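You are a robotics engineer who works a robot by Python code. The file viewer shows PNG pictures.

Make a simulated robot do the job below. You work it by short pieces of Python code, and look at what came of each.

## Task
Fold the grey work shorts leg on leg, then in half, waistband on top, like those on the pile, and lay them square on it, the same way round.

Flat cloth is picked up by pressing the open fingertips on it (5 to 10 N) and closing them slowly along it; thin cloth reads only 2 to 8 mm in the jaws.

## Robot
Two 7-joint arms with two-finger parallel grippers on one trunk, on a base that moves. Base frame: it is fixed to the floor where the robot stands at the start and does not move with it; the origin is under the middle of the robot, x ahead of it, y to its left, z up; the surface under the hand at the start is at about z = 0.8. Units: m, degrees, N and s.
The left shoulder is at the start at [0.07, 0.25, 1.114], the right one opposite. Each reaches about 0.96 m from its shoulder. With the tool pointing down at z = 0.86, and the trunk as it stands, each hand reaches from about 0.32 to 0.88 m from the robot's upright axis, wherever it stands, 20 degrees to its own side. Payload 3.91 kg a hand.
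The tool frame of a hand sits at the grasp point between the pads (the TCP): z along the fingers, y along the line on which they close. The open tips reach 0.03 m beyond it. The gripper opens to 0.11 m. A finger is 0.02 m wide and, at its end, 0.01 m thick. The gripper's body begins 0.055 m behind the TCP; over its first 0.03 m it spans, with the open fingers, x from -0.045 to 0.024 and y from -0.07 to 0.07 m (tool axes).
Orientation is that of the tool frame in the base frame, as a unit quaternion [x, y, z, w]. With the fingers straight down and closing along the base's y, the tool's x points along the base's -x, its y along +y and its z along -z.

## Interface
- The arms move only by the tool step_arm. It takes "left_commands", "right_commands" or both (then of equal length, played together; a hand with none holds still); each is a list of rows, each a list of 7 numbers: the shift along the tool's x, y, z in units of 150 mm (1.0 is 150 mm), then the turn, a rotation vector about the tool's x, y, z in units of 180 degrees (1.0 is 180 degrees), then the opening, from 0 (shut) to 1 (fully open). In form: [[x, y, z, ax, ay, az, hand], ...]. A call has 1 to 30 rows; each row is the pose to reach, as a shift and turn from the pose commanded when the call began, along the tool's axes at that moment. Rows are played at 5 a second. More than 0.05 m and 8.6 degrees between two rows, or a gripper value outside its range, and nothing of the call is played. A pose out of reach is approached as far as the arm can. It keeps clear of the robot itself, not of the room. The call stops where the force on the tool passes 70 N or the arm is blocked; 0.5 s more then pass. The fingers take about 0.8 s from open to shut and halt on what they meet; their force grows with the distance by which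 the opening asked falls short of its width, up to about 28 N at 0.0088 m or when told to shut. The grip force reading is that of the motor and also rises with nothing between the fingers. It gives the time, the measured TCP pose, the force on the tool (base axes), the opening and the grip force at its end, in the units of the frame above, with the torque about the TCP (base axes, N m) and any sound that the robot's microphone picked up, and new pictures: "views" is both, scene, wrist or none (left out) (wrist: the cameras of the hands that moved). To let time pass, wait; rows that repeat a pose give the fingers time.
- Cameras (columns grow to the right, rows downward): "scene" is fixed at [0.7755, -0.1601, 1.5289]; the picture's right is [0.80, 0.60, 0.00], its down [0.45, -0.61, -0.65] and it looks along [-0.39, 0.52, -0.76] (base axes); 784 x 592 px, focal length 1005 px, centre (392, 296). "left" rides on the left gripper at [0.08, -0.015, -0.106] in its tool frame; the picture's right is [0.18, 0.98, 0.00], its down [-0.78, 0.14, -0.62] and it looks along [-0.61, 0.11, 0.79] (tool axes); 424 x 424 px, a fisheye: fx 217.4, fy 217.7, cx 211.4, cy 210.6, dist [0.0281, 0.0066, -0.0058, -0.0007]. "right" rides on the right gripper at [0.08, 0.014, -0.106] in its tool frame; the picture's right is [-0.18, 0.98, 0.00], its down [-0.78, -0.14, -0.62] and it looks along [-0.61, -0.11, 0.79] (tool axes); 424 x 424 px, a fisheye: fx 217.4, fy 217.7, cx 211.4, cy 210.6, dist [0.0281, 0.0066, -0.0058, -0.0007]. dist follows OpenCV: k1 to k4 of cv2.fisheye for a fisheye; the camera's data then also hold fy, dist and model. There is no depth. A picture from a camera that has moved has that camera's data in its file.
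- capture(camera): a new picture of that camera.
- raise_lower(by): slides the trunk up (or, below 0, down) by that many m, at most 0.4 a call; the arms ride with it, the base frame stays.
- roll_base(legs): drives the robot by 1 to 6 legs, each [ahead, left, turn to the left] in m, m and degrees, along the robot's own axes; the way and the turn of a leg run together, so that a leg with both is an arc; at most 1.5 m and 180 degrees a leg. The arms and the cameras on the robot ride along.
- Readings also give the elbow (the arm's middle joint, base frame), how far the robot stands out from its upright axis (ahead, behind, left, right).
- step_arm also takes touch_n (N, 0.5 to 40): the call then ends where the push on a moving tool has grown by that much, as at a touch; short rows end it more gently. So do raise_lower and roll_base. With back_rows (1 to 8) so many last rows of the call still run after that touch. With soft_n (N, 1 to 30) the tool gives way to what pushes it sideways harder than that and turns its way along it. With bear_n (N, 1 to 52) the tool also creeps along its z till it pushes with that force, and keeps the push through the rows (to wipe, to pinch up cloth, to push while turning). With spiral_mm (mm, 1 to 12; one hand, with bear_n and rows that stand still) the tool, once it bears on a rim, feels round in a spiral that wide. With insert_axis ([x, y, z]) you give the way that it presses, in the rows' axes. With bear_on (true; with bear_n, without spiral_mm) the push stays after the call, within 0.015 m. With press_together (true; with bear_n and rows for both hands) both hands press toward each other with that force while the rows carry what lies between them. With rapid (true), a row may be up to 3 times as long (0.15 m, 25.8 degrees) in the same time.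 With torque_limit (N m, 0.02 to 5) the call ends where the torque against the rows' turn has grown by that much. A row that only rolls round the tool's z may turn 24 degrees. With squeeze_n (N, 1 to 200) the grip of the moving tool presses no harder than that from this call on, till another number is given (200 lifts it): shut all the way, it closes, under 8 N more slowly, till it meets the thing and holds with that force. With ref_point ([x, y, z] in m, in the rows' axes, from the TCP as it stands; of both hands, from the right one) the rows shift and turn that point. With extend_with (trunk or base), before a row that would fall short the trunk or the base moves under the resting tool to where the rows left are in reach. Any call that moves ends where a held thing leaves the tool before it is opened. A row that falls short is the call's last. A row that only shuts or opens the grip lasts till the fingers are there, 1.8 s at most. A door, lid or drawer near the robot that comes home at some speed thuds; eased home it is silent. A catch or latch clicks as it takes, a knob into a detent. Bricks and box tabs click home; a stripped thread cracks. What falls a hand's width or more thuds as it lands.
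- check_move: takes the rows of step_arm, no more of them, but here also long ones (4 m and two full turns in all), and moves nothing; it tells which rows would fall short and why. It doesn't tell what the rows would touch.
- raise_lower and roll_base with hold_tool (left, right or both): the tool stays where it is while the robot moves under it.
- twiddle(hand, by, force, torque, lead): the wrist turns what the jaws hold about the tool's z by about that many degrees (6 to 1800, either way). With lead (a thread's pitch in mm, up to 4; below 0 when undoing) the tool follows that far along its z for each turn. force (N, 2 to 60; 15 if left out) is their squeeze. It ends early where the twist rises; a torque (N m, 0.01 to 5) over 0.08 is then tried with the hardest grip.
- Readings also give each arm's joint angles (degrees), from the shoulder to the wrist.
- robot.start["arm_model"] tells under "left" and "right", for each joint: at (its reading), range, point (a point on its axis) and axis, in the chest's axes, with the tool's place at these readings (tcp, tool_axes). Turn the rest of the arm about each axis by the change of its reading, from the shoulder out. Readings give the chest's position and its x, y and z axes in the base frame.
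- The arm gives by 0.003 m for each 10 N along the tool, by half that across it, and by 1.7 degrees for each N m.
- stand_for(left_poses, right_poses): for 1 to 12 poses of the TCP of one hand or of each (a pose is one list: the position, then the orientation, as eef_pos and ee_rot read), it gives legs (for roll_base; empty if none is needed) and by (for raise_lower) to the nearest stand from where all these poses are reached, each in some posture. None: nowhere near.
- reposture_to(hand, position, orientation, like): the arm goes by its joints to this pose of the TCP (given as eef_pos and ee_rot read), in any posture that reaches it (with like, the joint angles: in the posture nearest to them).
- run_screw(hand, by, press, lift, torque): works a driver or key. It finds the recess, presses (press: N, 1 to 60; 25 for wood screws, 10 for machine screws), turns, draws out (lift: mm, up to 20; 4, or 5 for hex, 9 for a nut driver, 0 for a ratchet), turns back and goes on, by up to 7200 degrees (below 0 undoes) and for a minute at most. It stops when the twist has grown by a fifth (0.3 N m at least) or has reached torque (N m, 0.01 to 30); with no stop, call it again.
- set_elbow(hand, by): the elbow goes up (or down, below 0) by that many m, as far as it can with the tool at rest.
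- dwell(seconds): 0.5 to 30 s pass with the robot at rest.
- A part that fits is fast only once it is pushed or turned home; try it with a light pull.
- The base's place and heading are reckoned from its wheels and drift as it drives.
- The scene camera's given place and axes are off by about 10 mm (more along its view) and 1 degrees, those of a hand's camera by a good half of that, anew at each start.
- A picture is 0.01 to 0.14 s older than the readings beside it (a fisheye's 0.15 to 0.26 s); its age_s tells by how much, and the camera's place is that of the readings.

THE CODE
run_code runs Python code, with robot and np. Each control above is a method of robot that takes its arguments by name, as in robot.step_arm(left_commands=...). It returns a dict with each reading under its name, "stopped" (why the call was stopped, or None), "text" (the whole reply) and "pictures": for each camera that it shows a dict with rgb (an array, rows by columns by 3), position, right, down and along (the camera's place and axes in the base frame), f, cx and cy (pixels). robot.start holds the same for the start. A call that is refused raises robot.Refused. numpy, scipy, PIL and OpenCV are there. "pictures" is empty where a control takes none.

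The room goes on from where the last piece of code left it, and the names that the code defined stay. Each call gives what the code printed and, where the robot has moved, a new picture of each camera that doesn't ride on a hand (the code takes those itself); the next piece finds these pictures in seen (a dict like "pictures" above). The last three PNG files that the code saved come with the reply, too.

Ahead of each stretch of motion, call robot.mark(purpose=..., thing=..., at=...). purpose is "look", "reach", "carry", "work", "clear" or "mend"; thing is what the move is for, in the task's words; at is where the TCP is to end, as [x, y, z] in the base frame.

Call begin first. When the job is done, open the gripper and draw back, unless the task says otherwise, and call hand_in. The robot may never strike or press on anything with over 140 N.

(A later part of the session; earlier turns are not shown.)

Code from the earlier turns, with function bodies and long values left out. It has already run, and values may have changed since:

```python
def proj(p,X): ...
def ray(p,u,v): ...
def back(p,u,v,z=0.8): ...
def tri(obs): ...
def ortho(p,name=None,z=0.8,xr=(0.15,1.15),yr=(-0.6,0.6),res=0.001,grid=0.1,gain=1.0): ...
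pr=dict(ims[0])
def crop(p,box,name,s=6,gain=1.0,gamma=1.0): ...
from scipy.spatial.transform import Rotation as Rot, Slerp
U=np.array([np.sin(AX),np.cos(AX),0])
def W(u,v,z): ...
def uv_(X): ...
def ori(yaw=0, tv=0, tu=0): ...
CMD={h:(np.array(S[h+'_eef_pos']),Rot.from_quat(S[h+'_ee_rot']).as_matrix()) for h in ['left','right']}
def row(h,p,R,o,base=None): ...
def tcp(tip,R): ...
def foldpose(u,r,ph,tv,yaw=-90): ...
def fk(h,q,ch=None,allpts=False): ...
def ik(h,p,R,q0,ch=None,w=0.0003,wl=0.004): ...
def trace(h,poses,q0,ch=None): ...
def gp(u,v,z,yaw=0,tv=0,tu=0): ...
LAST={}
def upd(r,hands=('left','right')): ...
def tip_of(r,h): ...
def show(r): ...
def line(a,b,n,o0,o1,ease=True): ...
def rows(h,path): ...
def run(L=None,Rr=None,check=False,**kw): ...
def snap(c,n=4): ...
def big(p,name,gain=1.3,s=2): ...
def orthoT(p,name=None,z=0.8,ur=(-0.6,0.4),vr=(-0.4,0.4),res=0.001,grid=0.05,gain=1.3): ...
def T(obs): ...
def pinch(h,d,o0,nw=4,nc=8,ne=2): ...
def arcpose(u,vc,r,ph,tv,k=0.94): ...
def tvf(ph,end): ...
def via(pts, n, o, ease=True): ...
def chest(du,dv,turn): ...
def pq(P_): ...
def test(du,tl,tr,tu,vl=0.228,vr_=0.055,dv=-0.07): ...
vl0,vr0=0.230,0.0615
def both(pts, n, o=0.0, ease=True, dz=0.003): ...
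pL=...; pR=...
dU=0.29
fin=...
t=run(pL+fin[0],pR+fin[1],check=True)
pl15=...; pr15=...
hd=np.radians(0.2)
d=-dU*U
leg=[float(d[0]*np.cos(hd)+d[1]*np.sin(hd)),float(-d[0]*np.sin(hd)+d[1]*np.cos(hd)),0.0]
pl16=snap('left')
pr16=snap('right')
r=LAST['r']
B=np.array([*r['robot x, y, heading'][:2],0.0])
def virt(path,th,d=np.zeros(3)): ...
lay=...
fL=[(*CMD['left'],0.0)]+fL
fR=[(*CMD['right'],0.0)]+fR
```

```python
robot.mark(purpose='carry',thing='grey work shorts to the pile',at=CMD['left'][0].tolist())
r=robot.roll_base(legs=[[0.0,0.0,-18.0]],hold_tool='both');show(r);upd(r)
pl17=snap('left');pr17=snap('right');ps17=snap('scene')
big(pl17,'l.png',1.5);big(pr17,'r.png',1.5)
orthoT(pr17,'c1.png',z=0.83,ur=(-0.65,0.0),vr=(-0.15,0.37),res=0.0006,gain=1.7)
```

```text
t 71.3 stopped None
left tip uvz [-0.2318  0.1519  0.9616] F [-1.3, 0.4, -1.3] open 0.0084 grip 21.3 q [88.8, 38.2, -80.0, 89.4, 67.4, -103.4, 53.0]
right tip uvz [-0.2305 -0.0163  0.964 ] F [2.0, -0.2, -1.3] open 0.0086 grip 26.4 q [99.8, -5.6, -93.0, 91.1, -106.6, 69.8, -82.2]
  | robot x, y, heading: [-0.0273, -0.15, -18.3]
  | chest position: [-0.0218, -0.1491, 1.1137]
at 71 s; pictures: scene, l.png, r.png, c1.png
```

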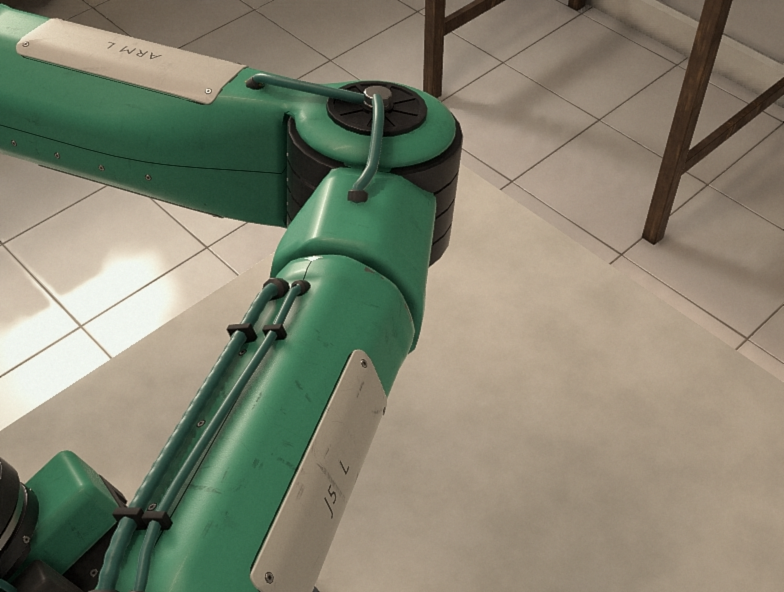

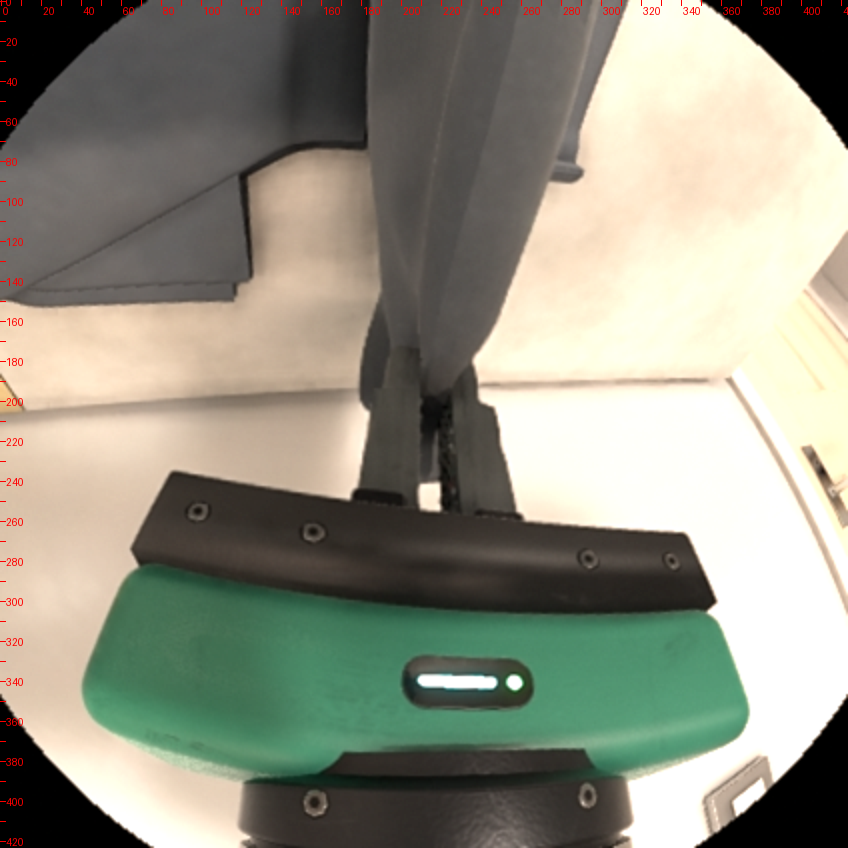

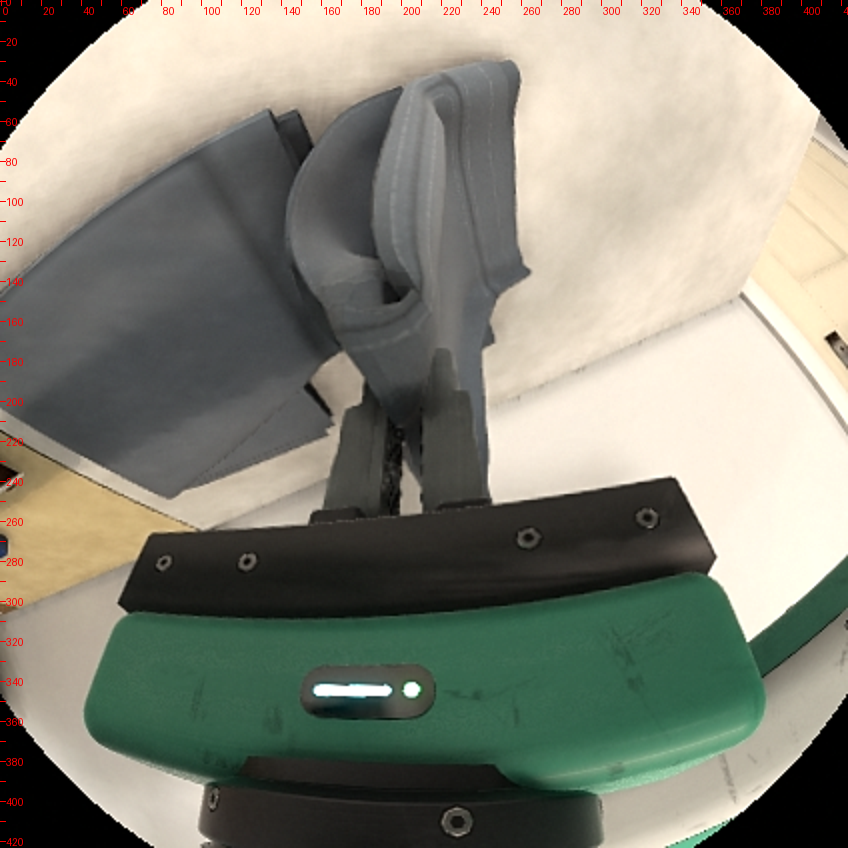

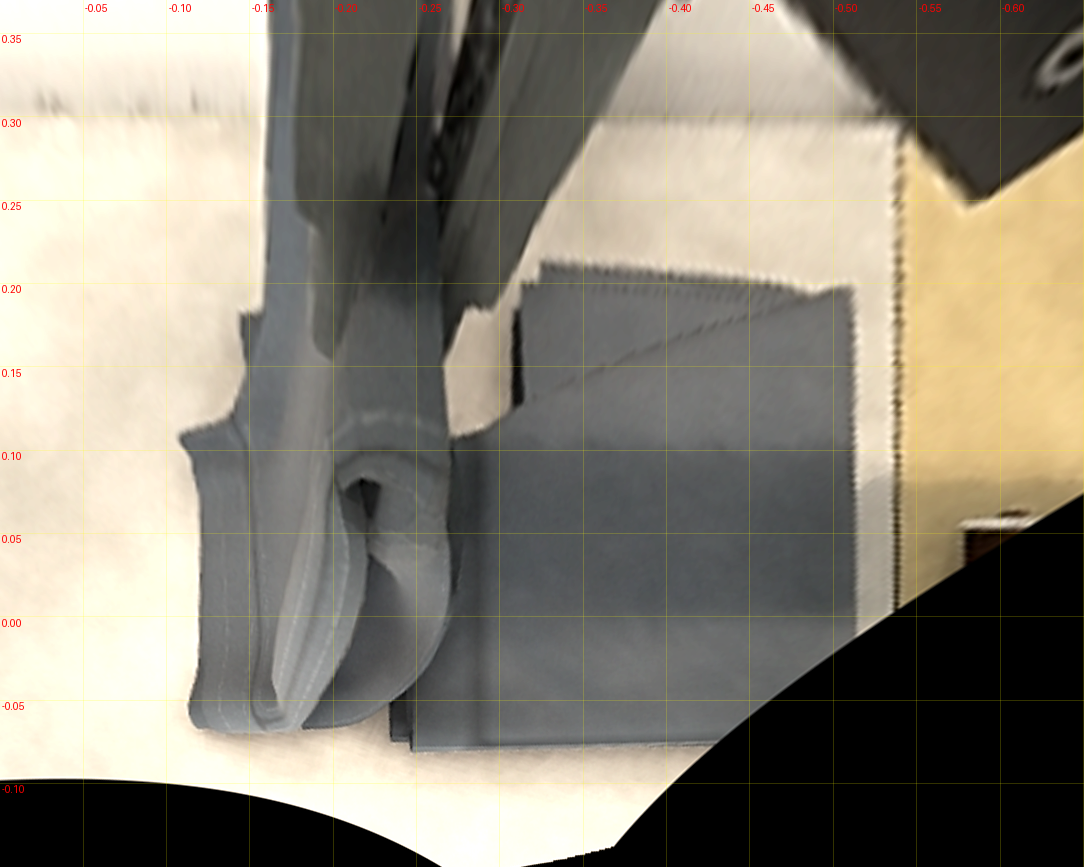

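```python
pL,pR=both([(-0.231,-0.078,0.9615,15,17,25),(-0.29,-0.082,0.963,18,20,25),(-0.35,-0.084,0.952,23,24,25),(-0.40,-0.084,0.925,28,28,25)],13)
fin=both([(-0.40,-0.084,0.925,28,28,25),(-0.445,-0.084,0.888,33,33,25),(-0.48,-0.084,0.85,37,37,25),(-0.525,-0.084,0.89,37,37,25)],9)
t=run(pL+fin[0],pR+fin[1],check=True)
if 'every row' in t:
    robot.mark(purpose='carry',thing='grey work shorts onto the pile',at=gp(-0.478,vl0-0.084,0.85,0,15,36)[0].tolist())
    r=run(pL,pR)
    pl18=snap('left');pr18=snap('right');ps18=snap('scene')
    big(pl18,'l.png',1.6);big(pr18,'r.png',1.6)
    orthoT(pr18,'c1.png',z=0.835,ur=(-0.6,-0.1),vr=(-0.15,0.3),res=0.0005,gain=1.8)
```

```text
every row is in reach
t 74.6 stopped None
left tip uvz [-0.4003  0.1454  0.9246] F [-1.3, 0.4, -0.6] open 0.0081 grip 21.1 q [94.4, 11.5, -97.0, 71.8, 70.9, -104.8, 62.4]
right tip uvz [-0.4012 -0.0229  0.9277] F [2.3, 0.0, -1.3] open 0.0084 grip 25.6 q [92.5, 23.8, -93.8, 113.6, -113.9, 58.0, -84.4]
  | robot x, y, heading: [-0.0273, -0.1499, -18.3]
  | chest position: [-0.022, -0.1508, 1.1136]
at 75 s; pictures: scene, l.png, r.png, c1.png
```

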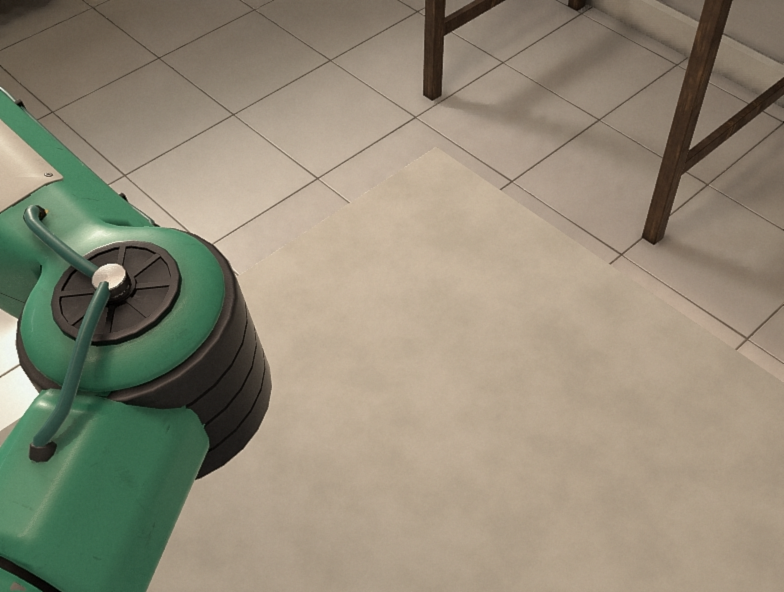

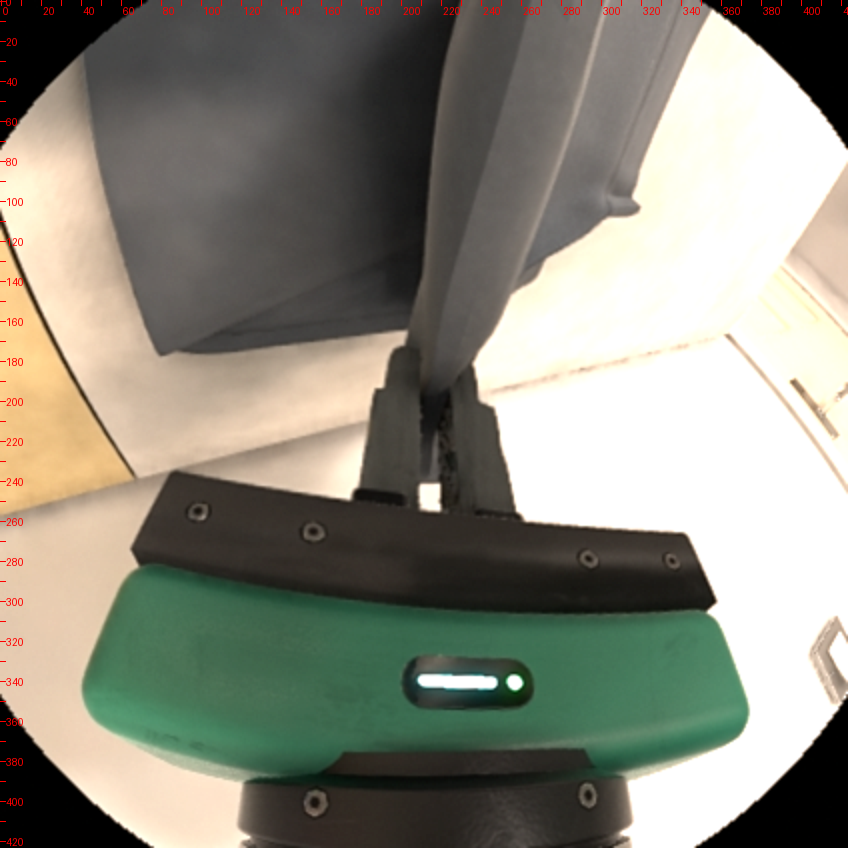

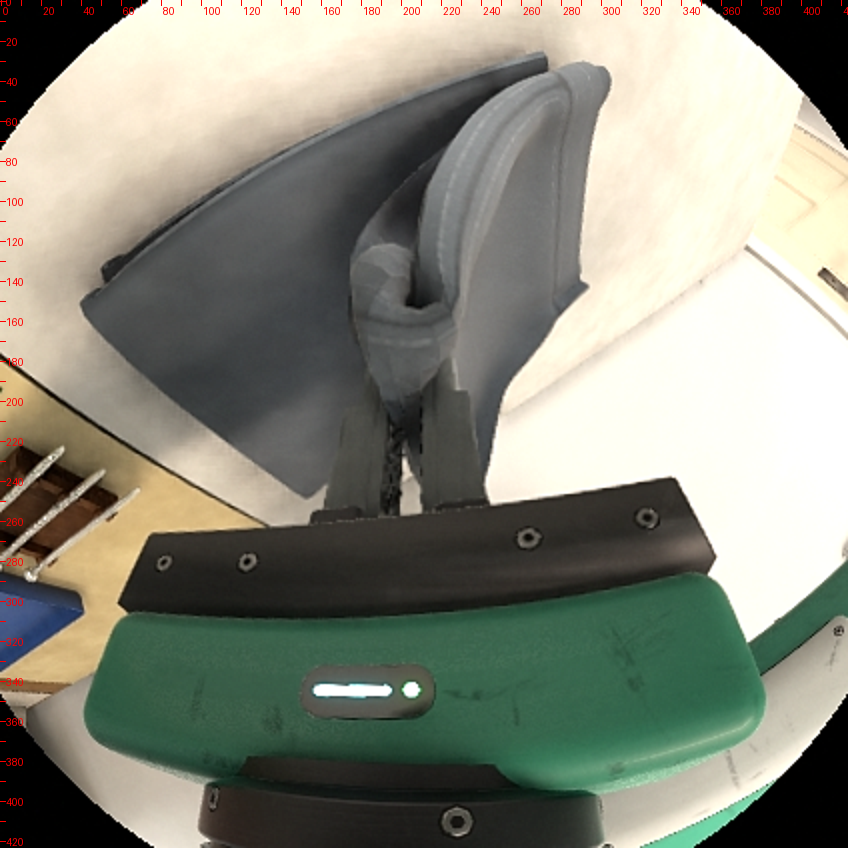

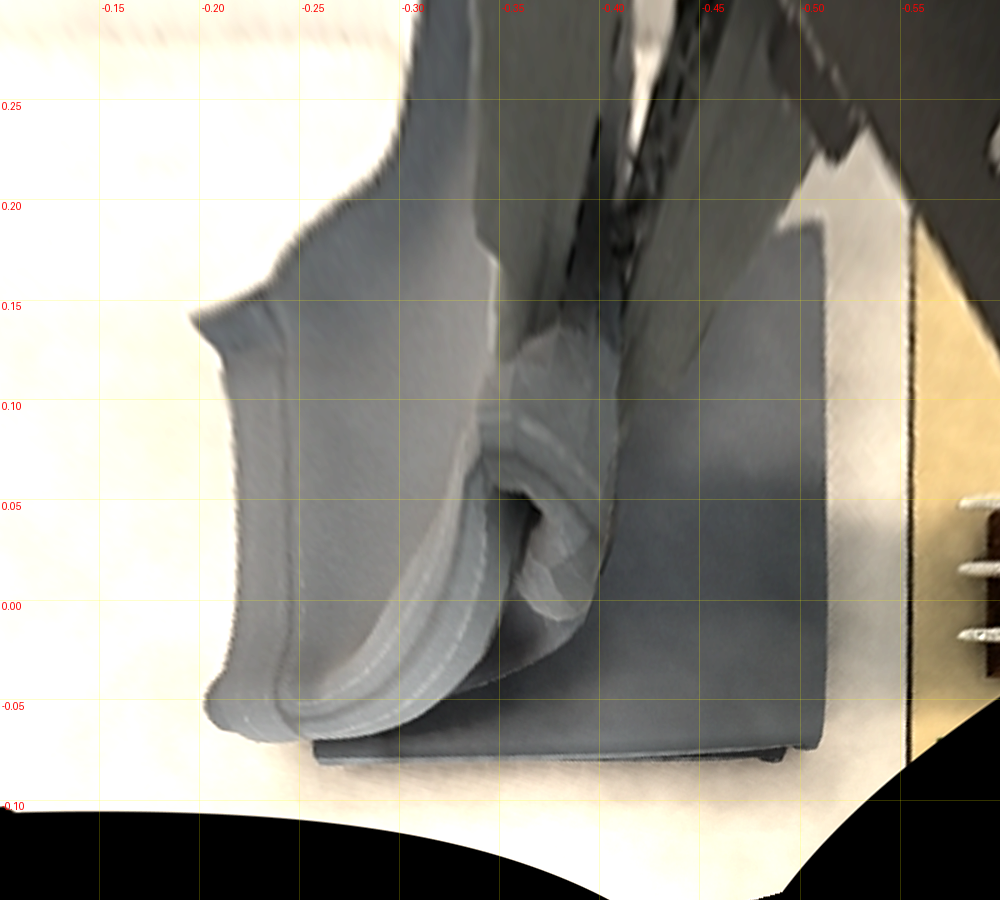

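```python
print('rack tips',T([(pr,49.3,196.7),(pr18,69,245)]),T([(pr,43.8,184),(pr18,52,235.5)]),T([(pr,38,170),(pr18,31,223.5)]))
print('rack top',T([(pr,33,163),(pr18,10,223)]))
def bodypts(P_):
    p,R=P_[:2];return np.array([uv_(p+R@np.array([x,y,z])) for x in(-0.045,0.024) for y in(-0.07,0.07) for z in(-0.055,-0.085)])
pL,pR=both([(-0.40,-0.084,0.925,28,28,25),(-0.437,-0.084,0.89,34,34,25),(-0.468,-0.084,0.849,40,40,25)],9,dz=0.004)
for P_ in (pL[-1],pR[-1]):
    b=bodypts(P_);print(b[np.argsort(b[:,2])[:2]])
t=run(pL,pR,check=True)
if 'every row' in t:
    r=run(pL,pR)
    pl19=snap('left');pr19=snap('right')
    big(pl19,'l.png',1.6);big(pr19,'r.png',1.6)
    orthoT(pr19,'c1.png',z=0.84,ur=(-0.6,-0.1),vr=(-0.15,0.3),res=0.0005,gain=1.8)
```

```text
rack tips (array([-0.5997,  0.0752,  0.8118]), array([0.0013, 0.0013])) (array([-0.6007,  0.0406,  0.8102]), array([0.0006, 0.0006])) (array([-0.605 ,  0.0055,  0.8055]), array([0.0002, 0.0002]))
rack top (array([-0.6457, -0.0006,  0.7773]), array([0.0015, 0.0015]))
[[-0.5704  0.1008  0.8621]
 [-0.5819  0.1675  0.8758]]
[[-0.5646 -0.0802  0.8592]
 [-0.5821 -0.0929  0.8801]]
every row is in reach
t 77.6 stopped None
left tip uvz [-0.4694  0.1454  0.849 ] F [-1.1, 1.8, 0.1] open 0.0081 grip 21.0 q [87.8, -6.6, -105.2, 50.0, 66.2, -105.7, 58.3]
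right tip uvz [-0.4697 -0.0233  0.8529] F [2.0, 0.2, -0.3] open 0.0084 grip 25.0 q [81.0, 38.1, -96.3, 115.9, -120.5, 39.3, -90.6]
  | robot x, y, heading: [-0.0273, -0.1499, -18.3]
  | chest position: [-0.0225, -0.1517, 1.1141]
at 78 s; pictures: scene, l.png, r.png, c1.png
```

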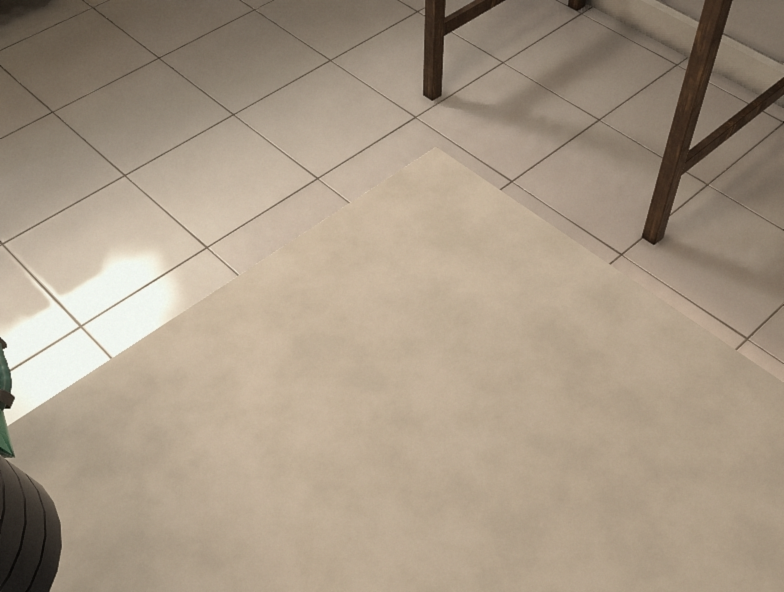

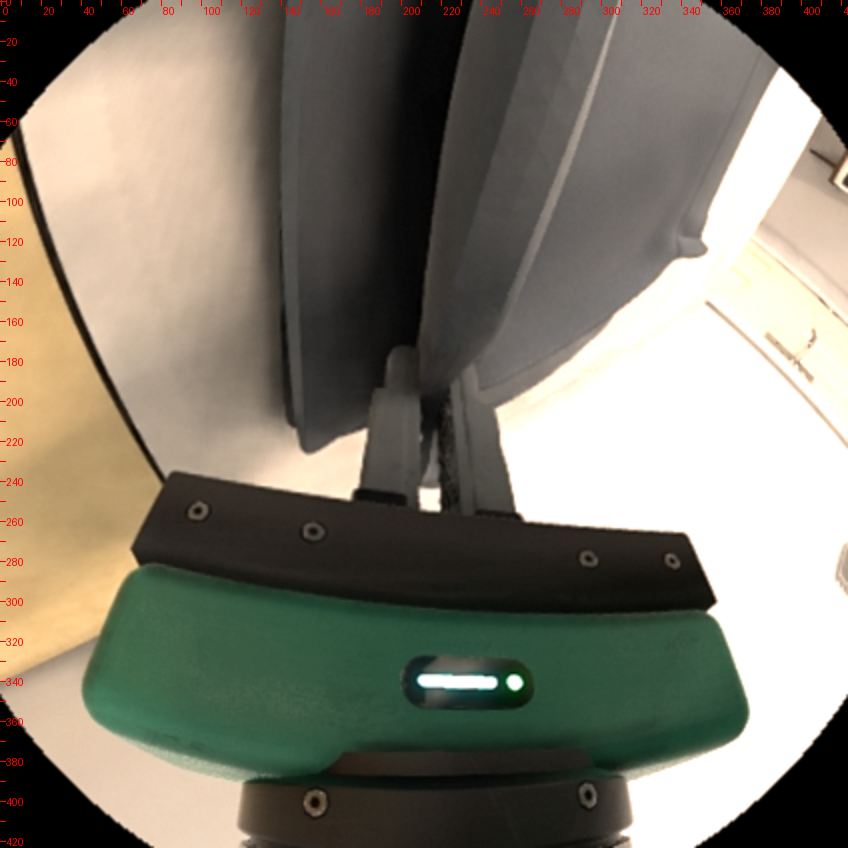

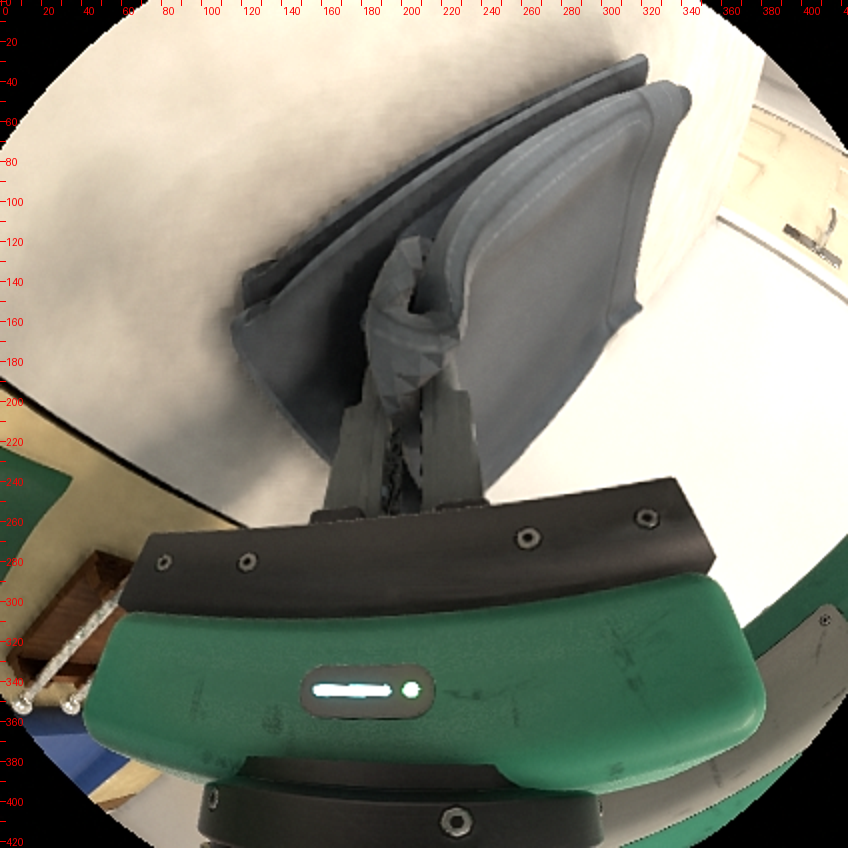

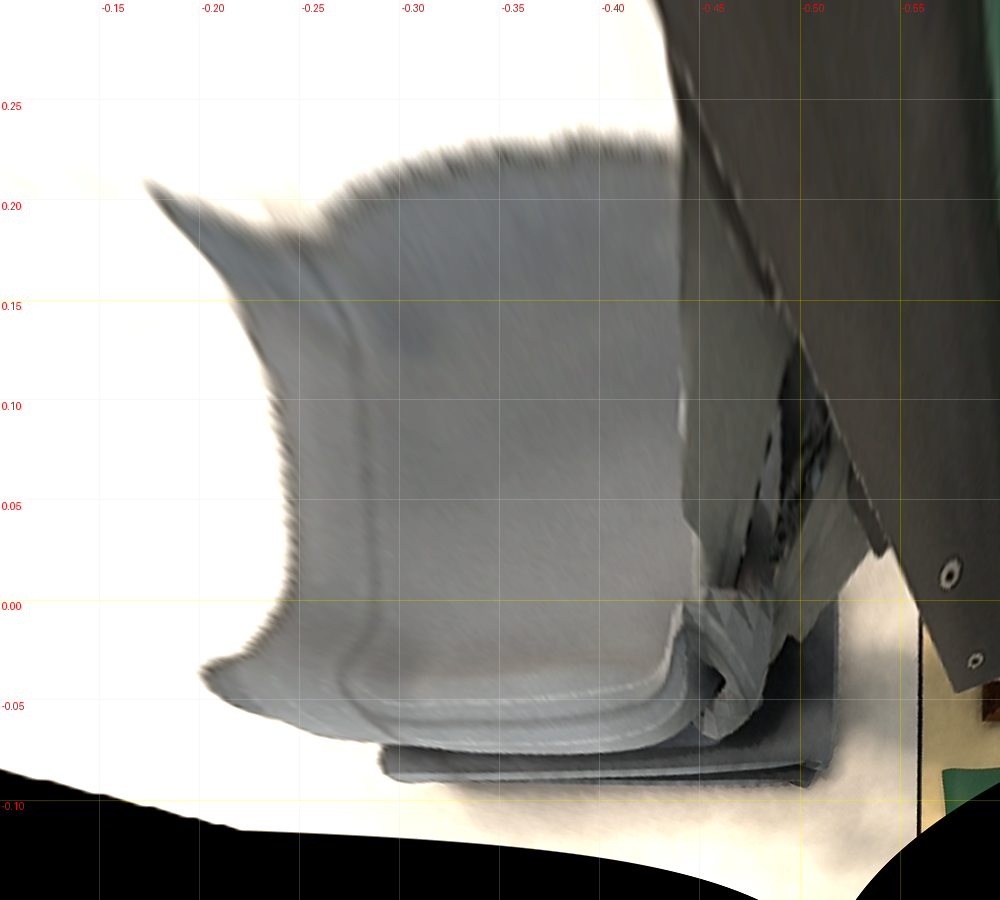

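```python
print('cam',uv_(pr19['position']),uv_(pl19['position']))
print('far waist corner',T([(pl19,353,124),(pr19,321,153)]))
print('pile near-left',T([(pr17,135,54),(pr18,271,26),(pr19,322,27.5)]))
print('pile near-right',T([(pr18,40,151),(pr19,116,161)]))
print('pile far-right',T([(pl18,80,178),(pl19,153,226)]),T([(pr17,85,249),(pr18,153,249)]))
for z in (0.84,0.845,0.85,0.86): print(z,'waist edge',uv_(back(pr19,324,100,z)).round(3),uv_(back(pl19,368,70,z)).round(3),'near corner',uv_(back(pr19,345,46,z)).round(3),'centre fold',uv_(back(pr19,255,70,z)).round(3))
crop(pr19,(100,10,360,260),'c1.png',s=4,gain=2.0)
```

```text
cam [-0.5167 -0.1538  0.9304] [-0.5516  0.0326  0.9233]
far waist corner (array([-0.2573,  0.116 ,  0.8637]), array([0.0019, 0.0019]))
pile near-left (array([-0.2458, -0.0755,  0.8197]), array([0.0015, 0.0006, 0.0011]))
pile near-right (array([-0.5121, -0.0692,  0.8224]), array([0.0011, 0.0011]))
pile far-right (array([-0.5061,  0.2047,  0.8243]), array([0.001, 0.001])) (array([-0.5144,  0.2054,  0.8257]), array([0.0006, 0.0006]))
0.84 waist edge [-0.248  0.026  0.84 ] [-0.224  0.047  0.84 ] near corner [-0.207 -0.047  0.84 ] centre fold [-0.404 -0.08   0.84 ]
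0.845 waist edge [-0.263  0.016  0.845] [-0.244  0.046  0.845] near corner [-0.224 -0.053  0.845] centre fold [-0.41  -0.084  0.845]
0.85 waist edge [-0.278  0.006  0.85 ] [-0.263  0.045  0.85 ] near corner [-0.241 -0.059  0.85 ] centre fold [-0.416 -0.088  0.85 ]
0.86 waist edge [-0.308 -0.014  0.86 ] [-0.303  0.043  0.86 ] near corner [-0.276 -0.071  0.86 ] centre fold [-0.429 -0.096  0.86 ]
at 78 s; pictures: c1.png
```

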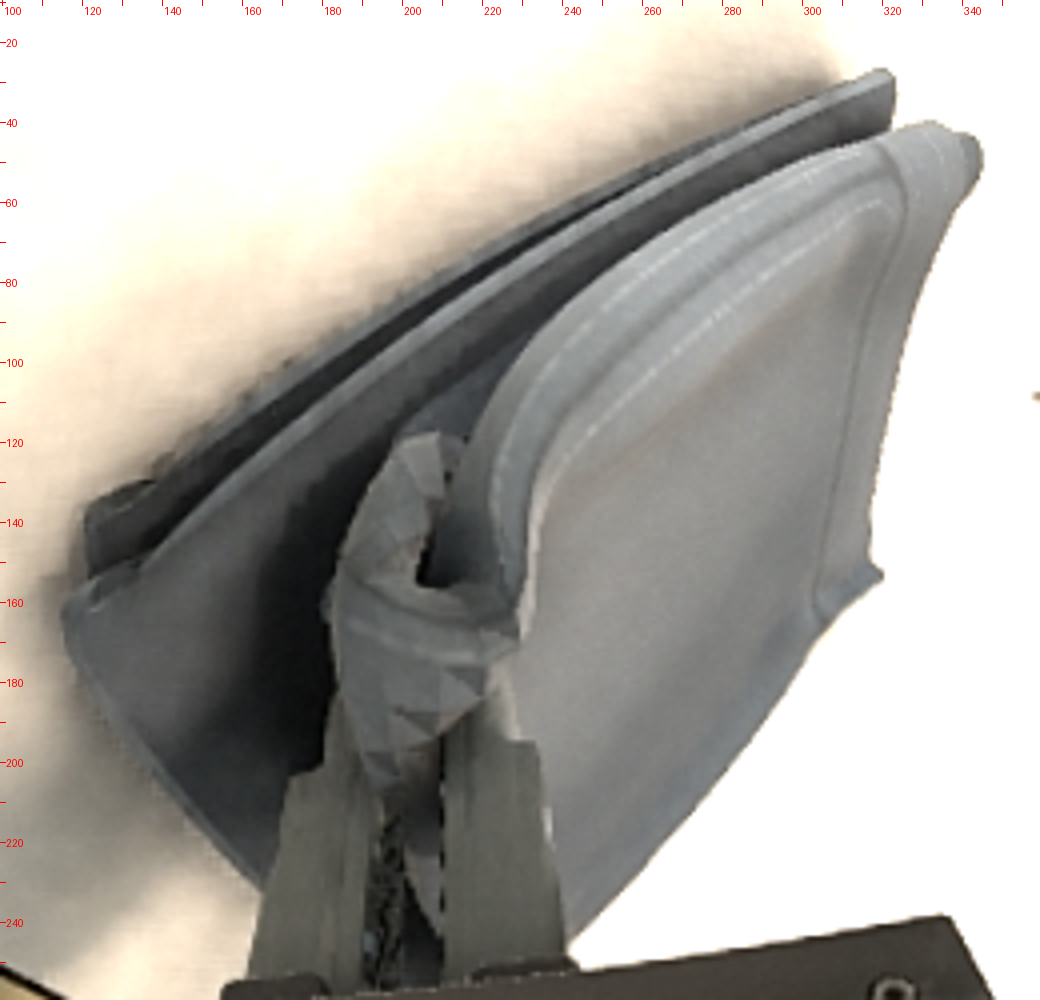

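```python
o4=0.033/0.11
a=both([(-0.468,-0.084,0.849,40,40,25),(-0.471,-0.084,0.848,48,48,25)],3,0.0,False,dz=0.004)
b=both([(-0.471,-0.084,0.848,48,48,25),(-0.474,-0.084,0.850,48,48,25)],3,[0.15,0.23,o4],False,dz=0.004)
c=both([(-0.474,-0.084,0.850,48,48,25),(-0.505,-0.084,0.857,47,47,25),(-0.535,-0.084,0.875,43,43,25),(-0.535,-0.084,0.92,32,32,25),(-0.49,-0.084,0.975,18,20,24),(-0.43,-0.084,1.01,6,10,22)],20,np.r_[[o4]*8,np.linspace(o4,0.85,12)],False,dz=0.004)
pL=a[0]+b[0]+c[0];pR=a[1]+b[1]+c[1]
for pa in (pL,pR):
    bb=np.vstack([bodypts(x) for x in pa]);print(bb[np.argsort(bb[:,2])[:1]],bb[np.argsort(bb[:,0])[:1]])
t=run(pL,pR,check=True)
if 'every row' in t:
    robot.mark(purpose='clear',thing='grey work shorts on the pile',at=pL[-1][0].tolist())
    r=run(pL,pR)
    pl20=snap('left');pr20=snap('right')
    big(pl20,'l.png',1.6);big(pr20,'r.png',1.6)
    orthoT(pr20,'c1.png',z=0.845,ur=(-0.6,-0.15),vr=(-0.15,0.3),res=0.0005,gain=1.8)
```

```text
[[-0.5742  0.1008  0.8468]] [[-0.6699  0.1597  0.917 ]]
[[-0.5676 -0.0802  0.8447]] [[-0.6702 -0.0303  0.9214]]
every row is in reach
t 84.0 stopped None
left tip uvz [-0.4297  0.1454  1.0098] F [0.2, 0.0, -0.3] open 0.0934 grip 0.1 q [94.0, 17.0, -79.1, 75.6, 74.0, -101.5, 63.2]
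right tip uvz [-0.4314 -0.0226  1.0138] F [0.9, 0.2, -0.4] open 0.094 grip 0.0 q [109.3, 19.2, -95.2, 107.6, -92.7, 72.5, -95.8]
  | robot x, y, heading: [-0.0273, -0.1499, -18.3]
  | chest position: [-0.0223, -0.1506, 1.1125]
at 84 s; pictures: scene, l.png, r.png, c1.png
```

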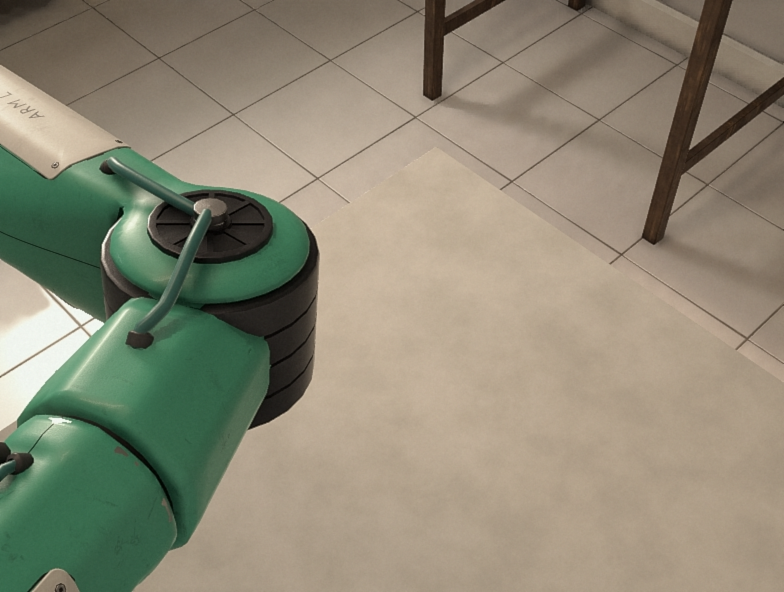

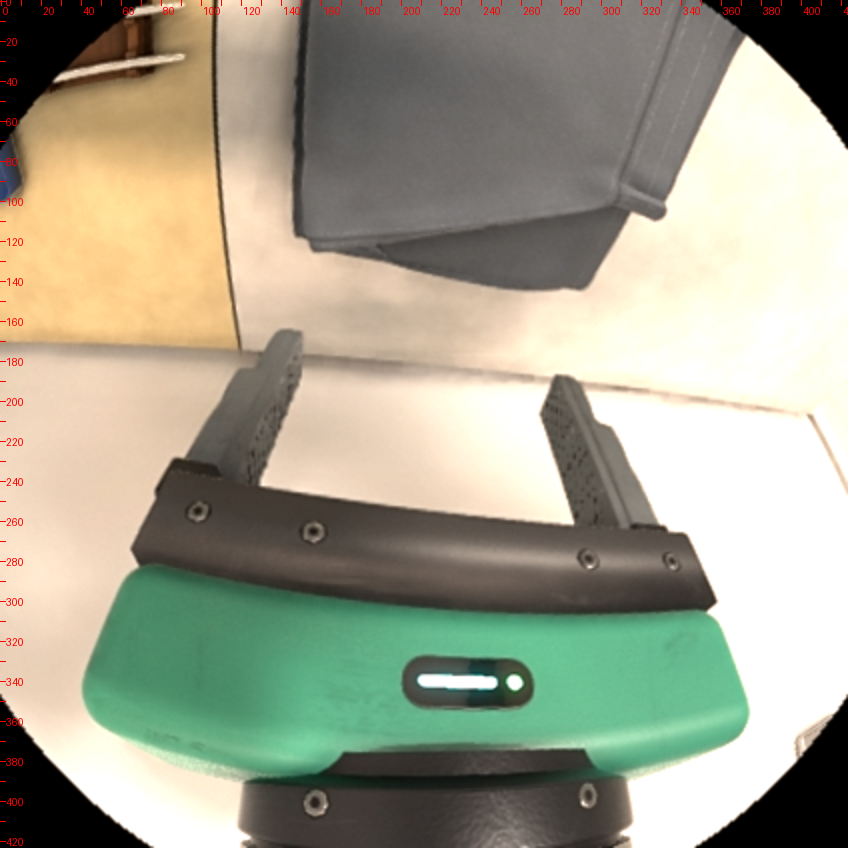

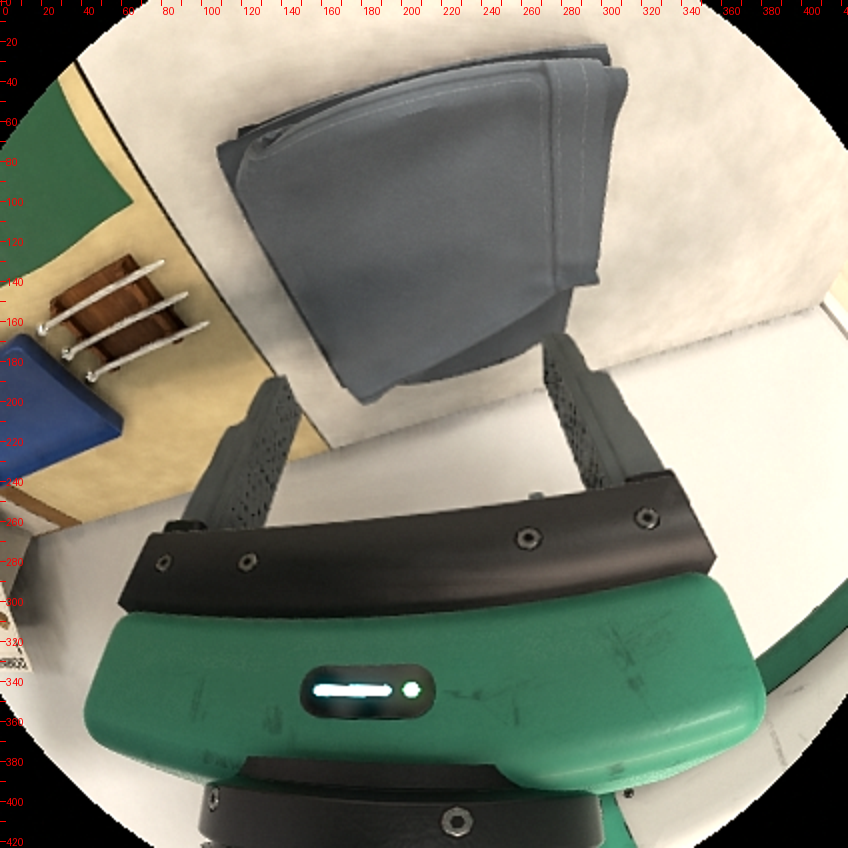

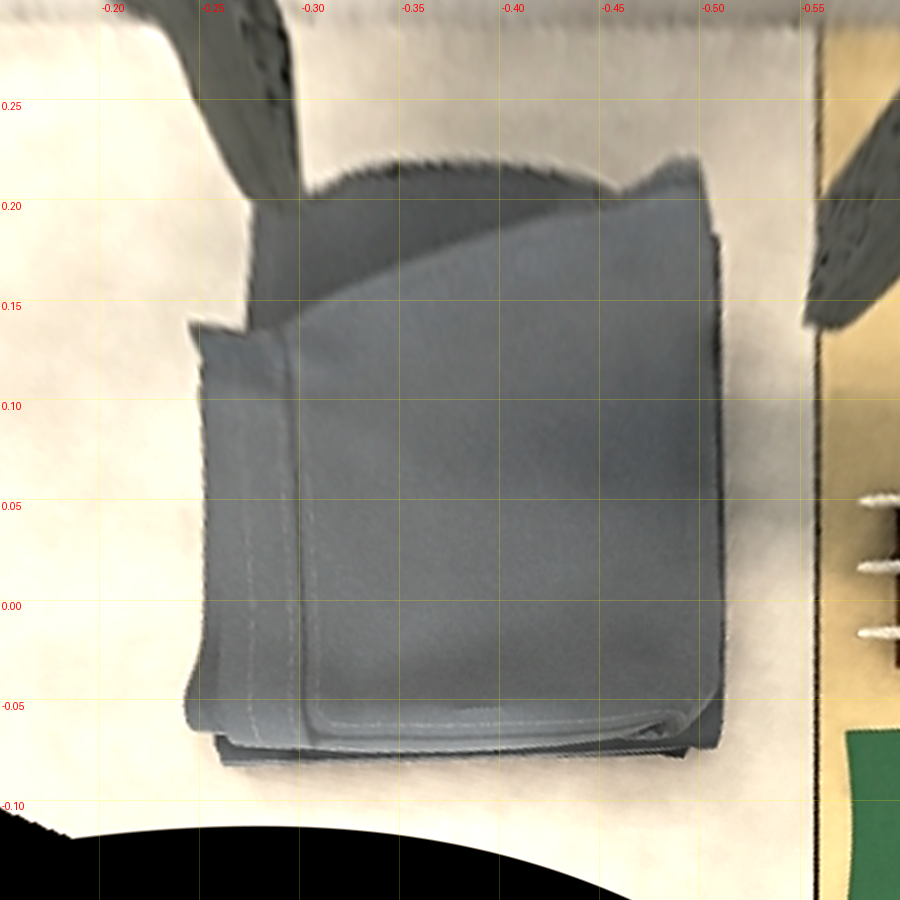

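```python
pl21=snap('left',8);pr21=snap('right',8)
crop(pl21,(130,0,390,160),'c1.png',s=5,gain=2.1)
crop(pr21,(95,10,330,215),'c2.png',s=5,gain=2.1)
orthoT(pl21,'c3.png',z=0.84,ur=(-0.6,-0.15),vr=(-0.05,0.3),res=0.0005,gain=2.0)
print('far waist corner',T([(pl21,332,107),(pr21,299,141.5)]))
print('far fold corner',T([(pl21,157,125),(pr21,182,202)]))
print('pile far-right',T([(pl21,147.5,117),(pr21,171,191)]))
print('pile near-left',uv_(back(pr21,303,22.5,0.822)).round(3),'near-right',uv_(back(pr21,108.5,73,0.822)).round(3))
print('hem far corner',[uv_(back(pl21,292,144,z)).round(3) for z in (0.81,0.82,0.83)])
print('pixels changed since release',np.abs(pr21['rgb'].astype(int)-pr20['rgb']).mean())
```

```text
far waist corner (array([-0.2584,  0.117 ,  0.8657]), array([0.0008, 0.0008]))
far fold corner (array([-0.4886,  0.1863,  0.8697]), array([0.0029, 0.0029]))
pile far-right (array([-0.5095,  0.2022,  0.8224]), array([0.0032, 0.0032]))
pile near-left [-0.245 -0.076  0.822] near-right [-0.513 -0.067  0.822]
hem far corner [array([-0.254,  0.228,  0.81 ]), array([-0.26 ,  0.221,  0.82 ]), array([-0.267,  0.215,  0.83 ])]
pixels changed since release 4.8271422955974845
at 84 s; pictures: c1.png, c2.png, c3.png
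```

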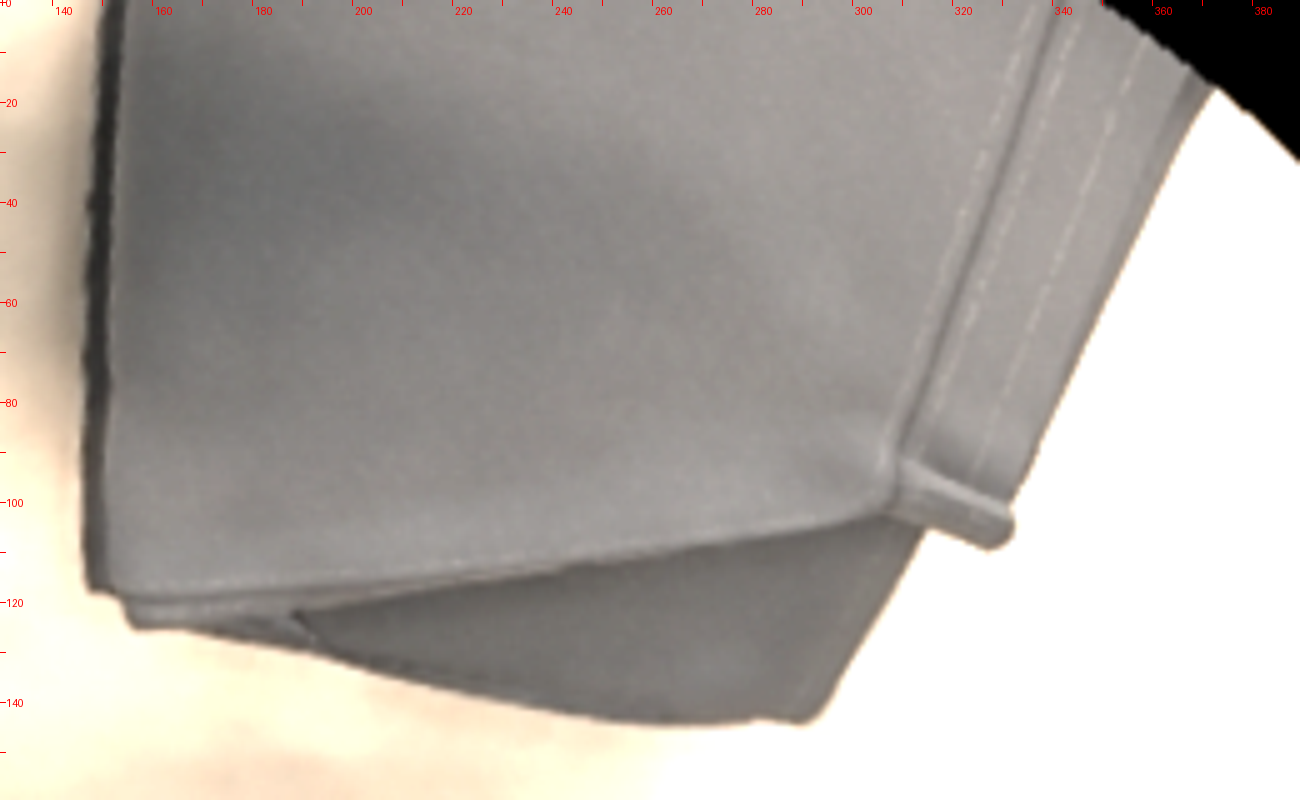

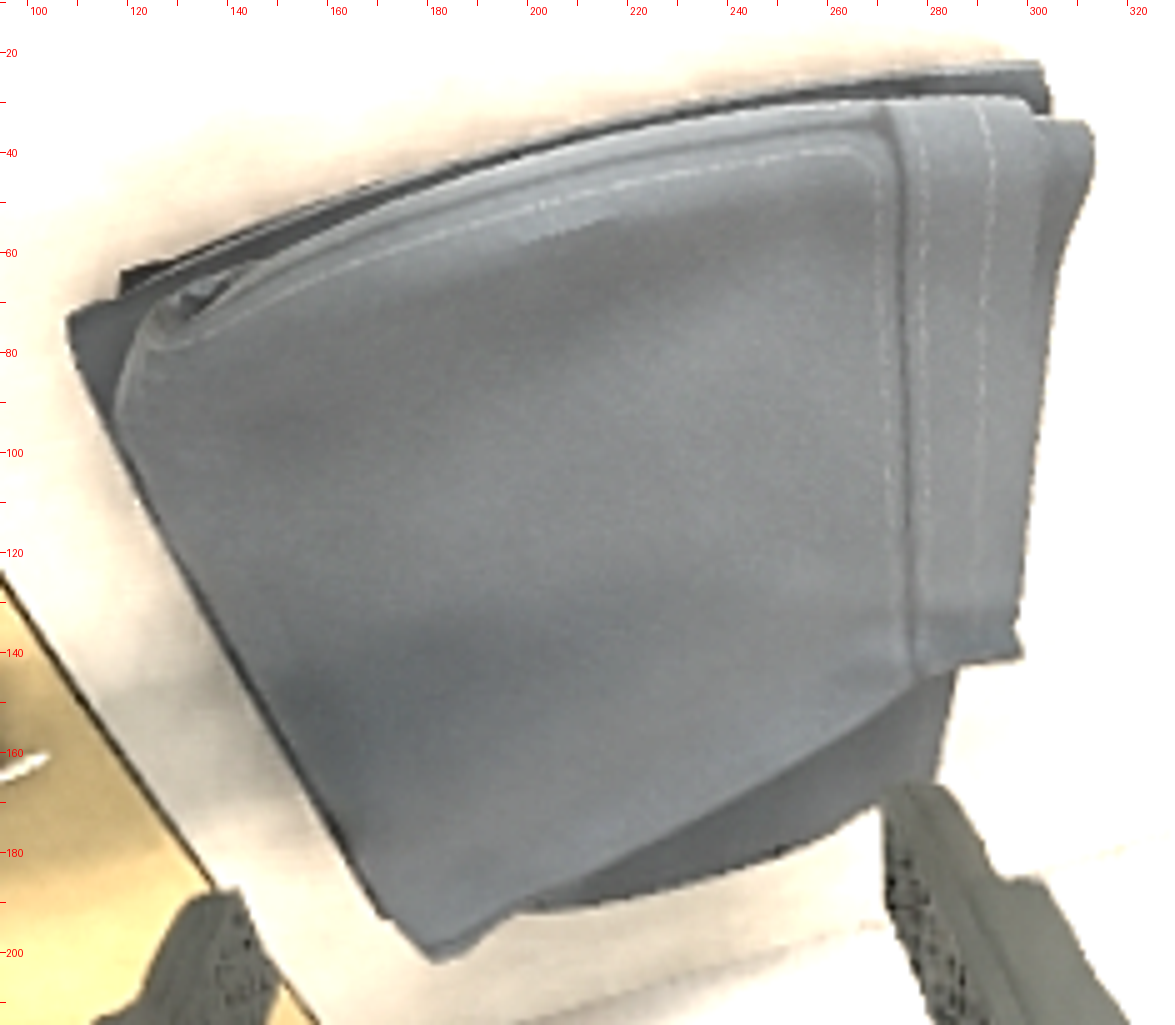

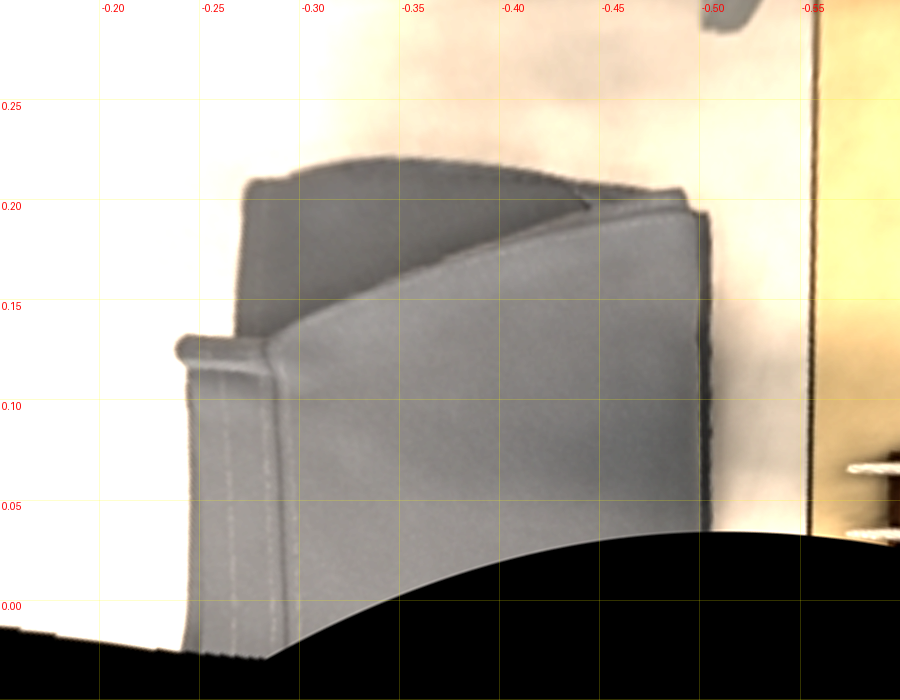

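Request:
hand_in()

```text
Handed in.
```

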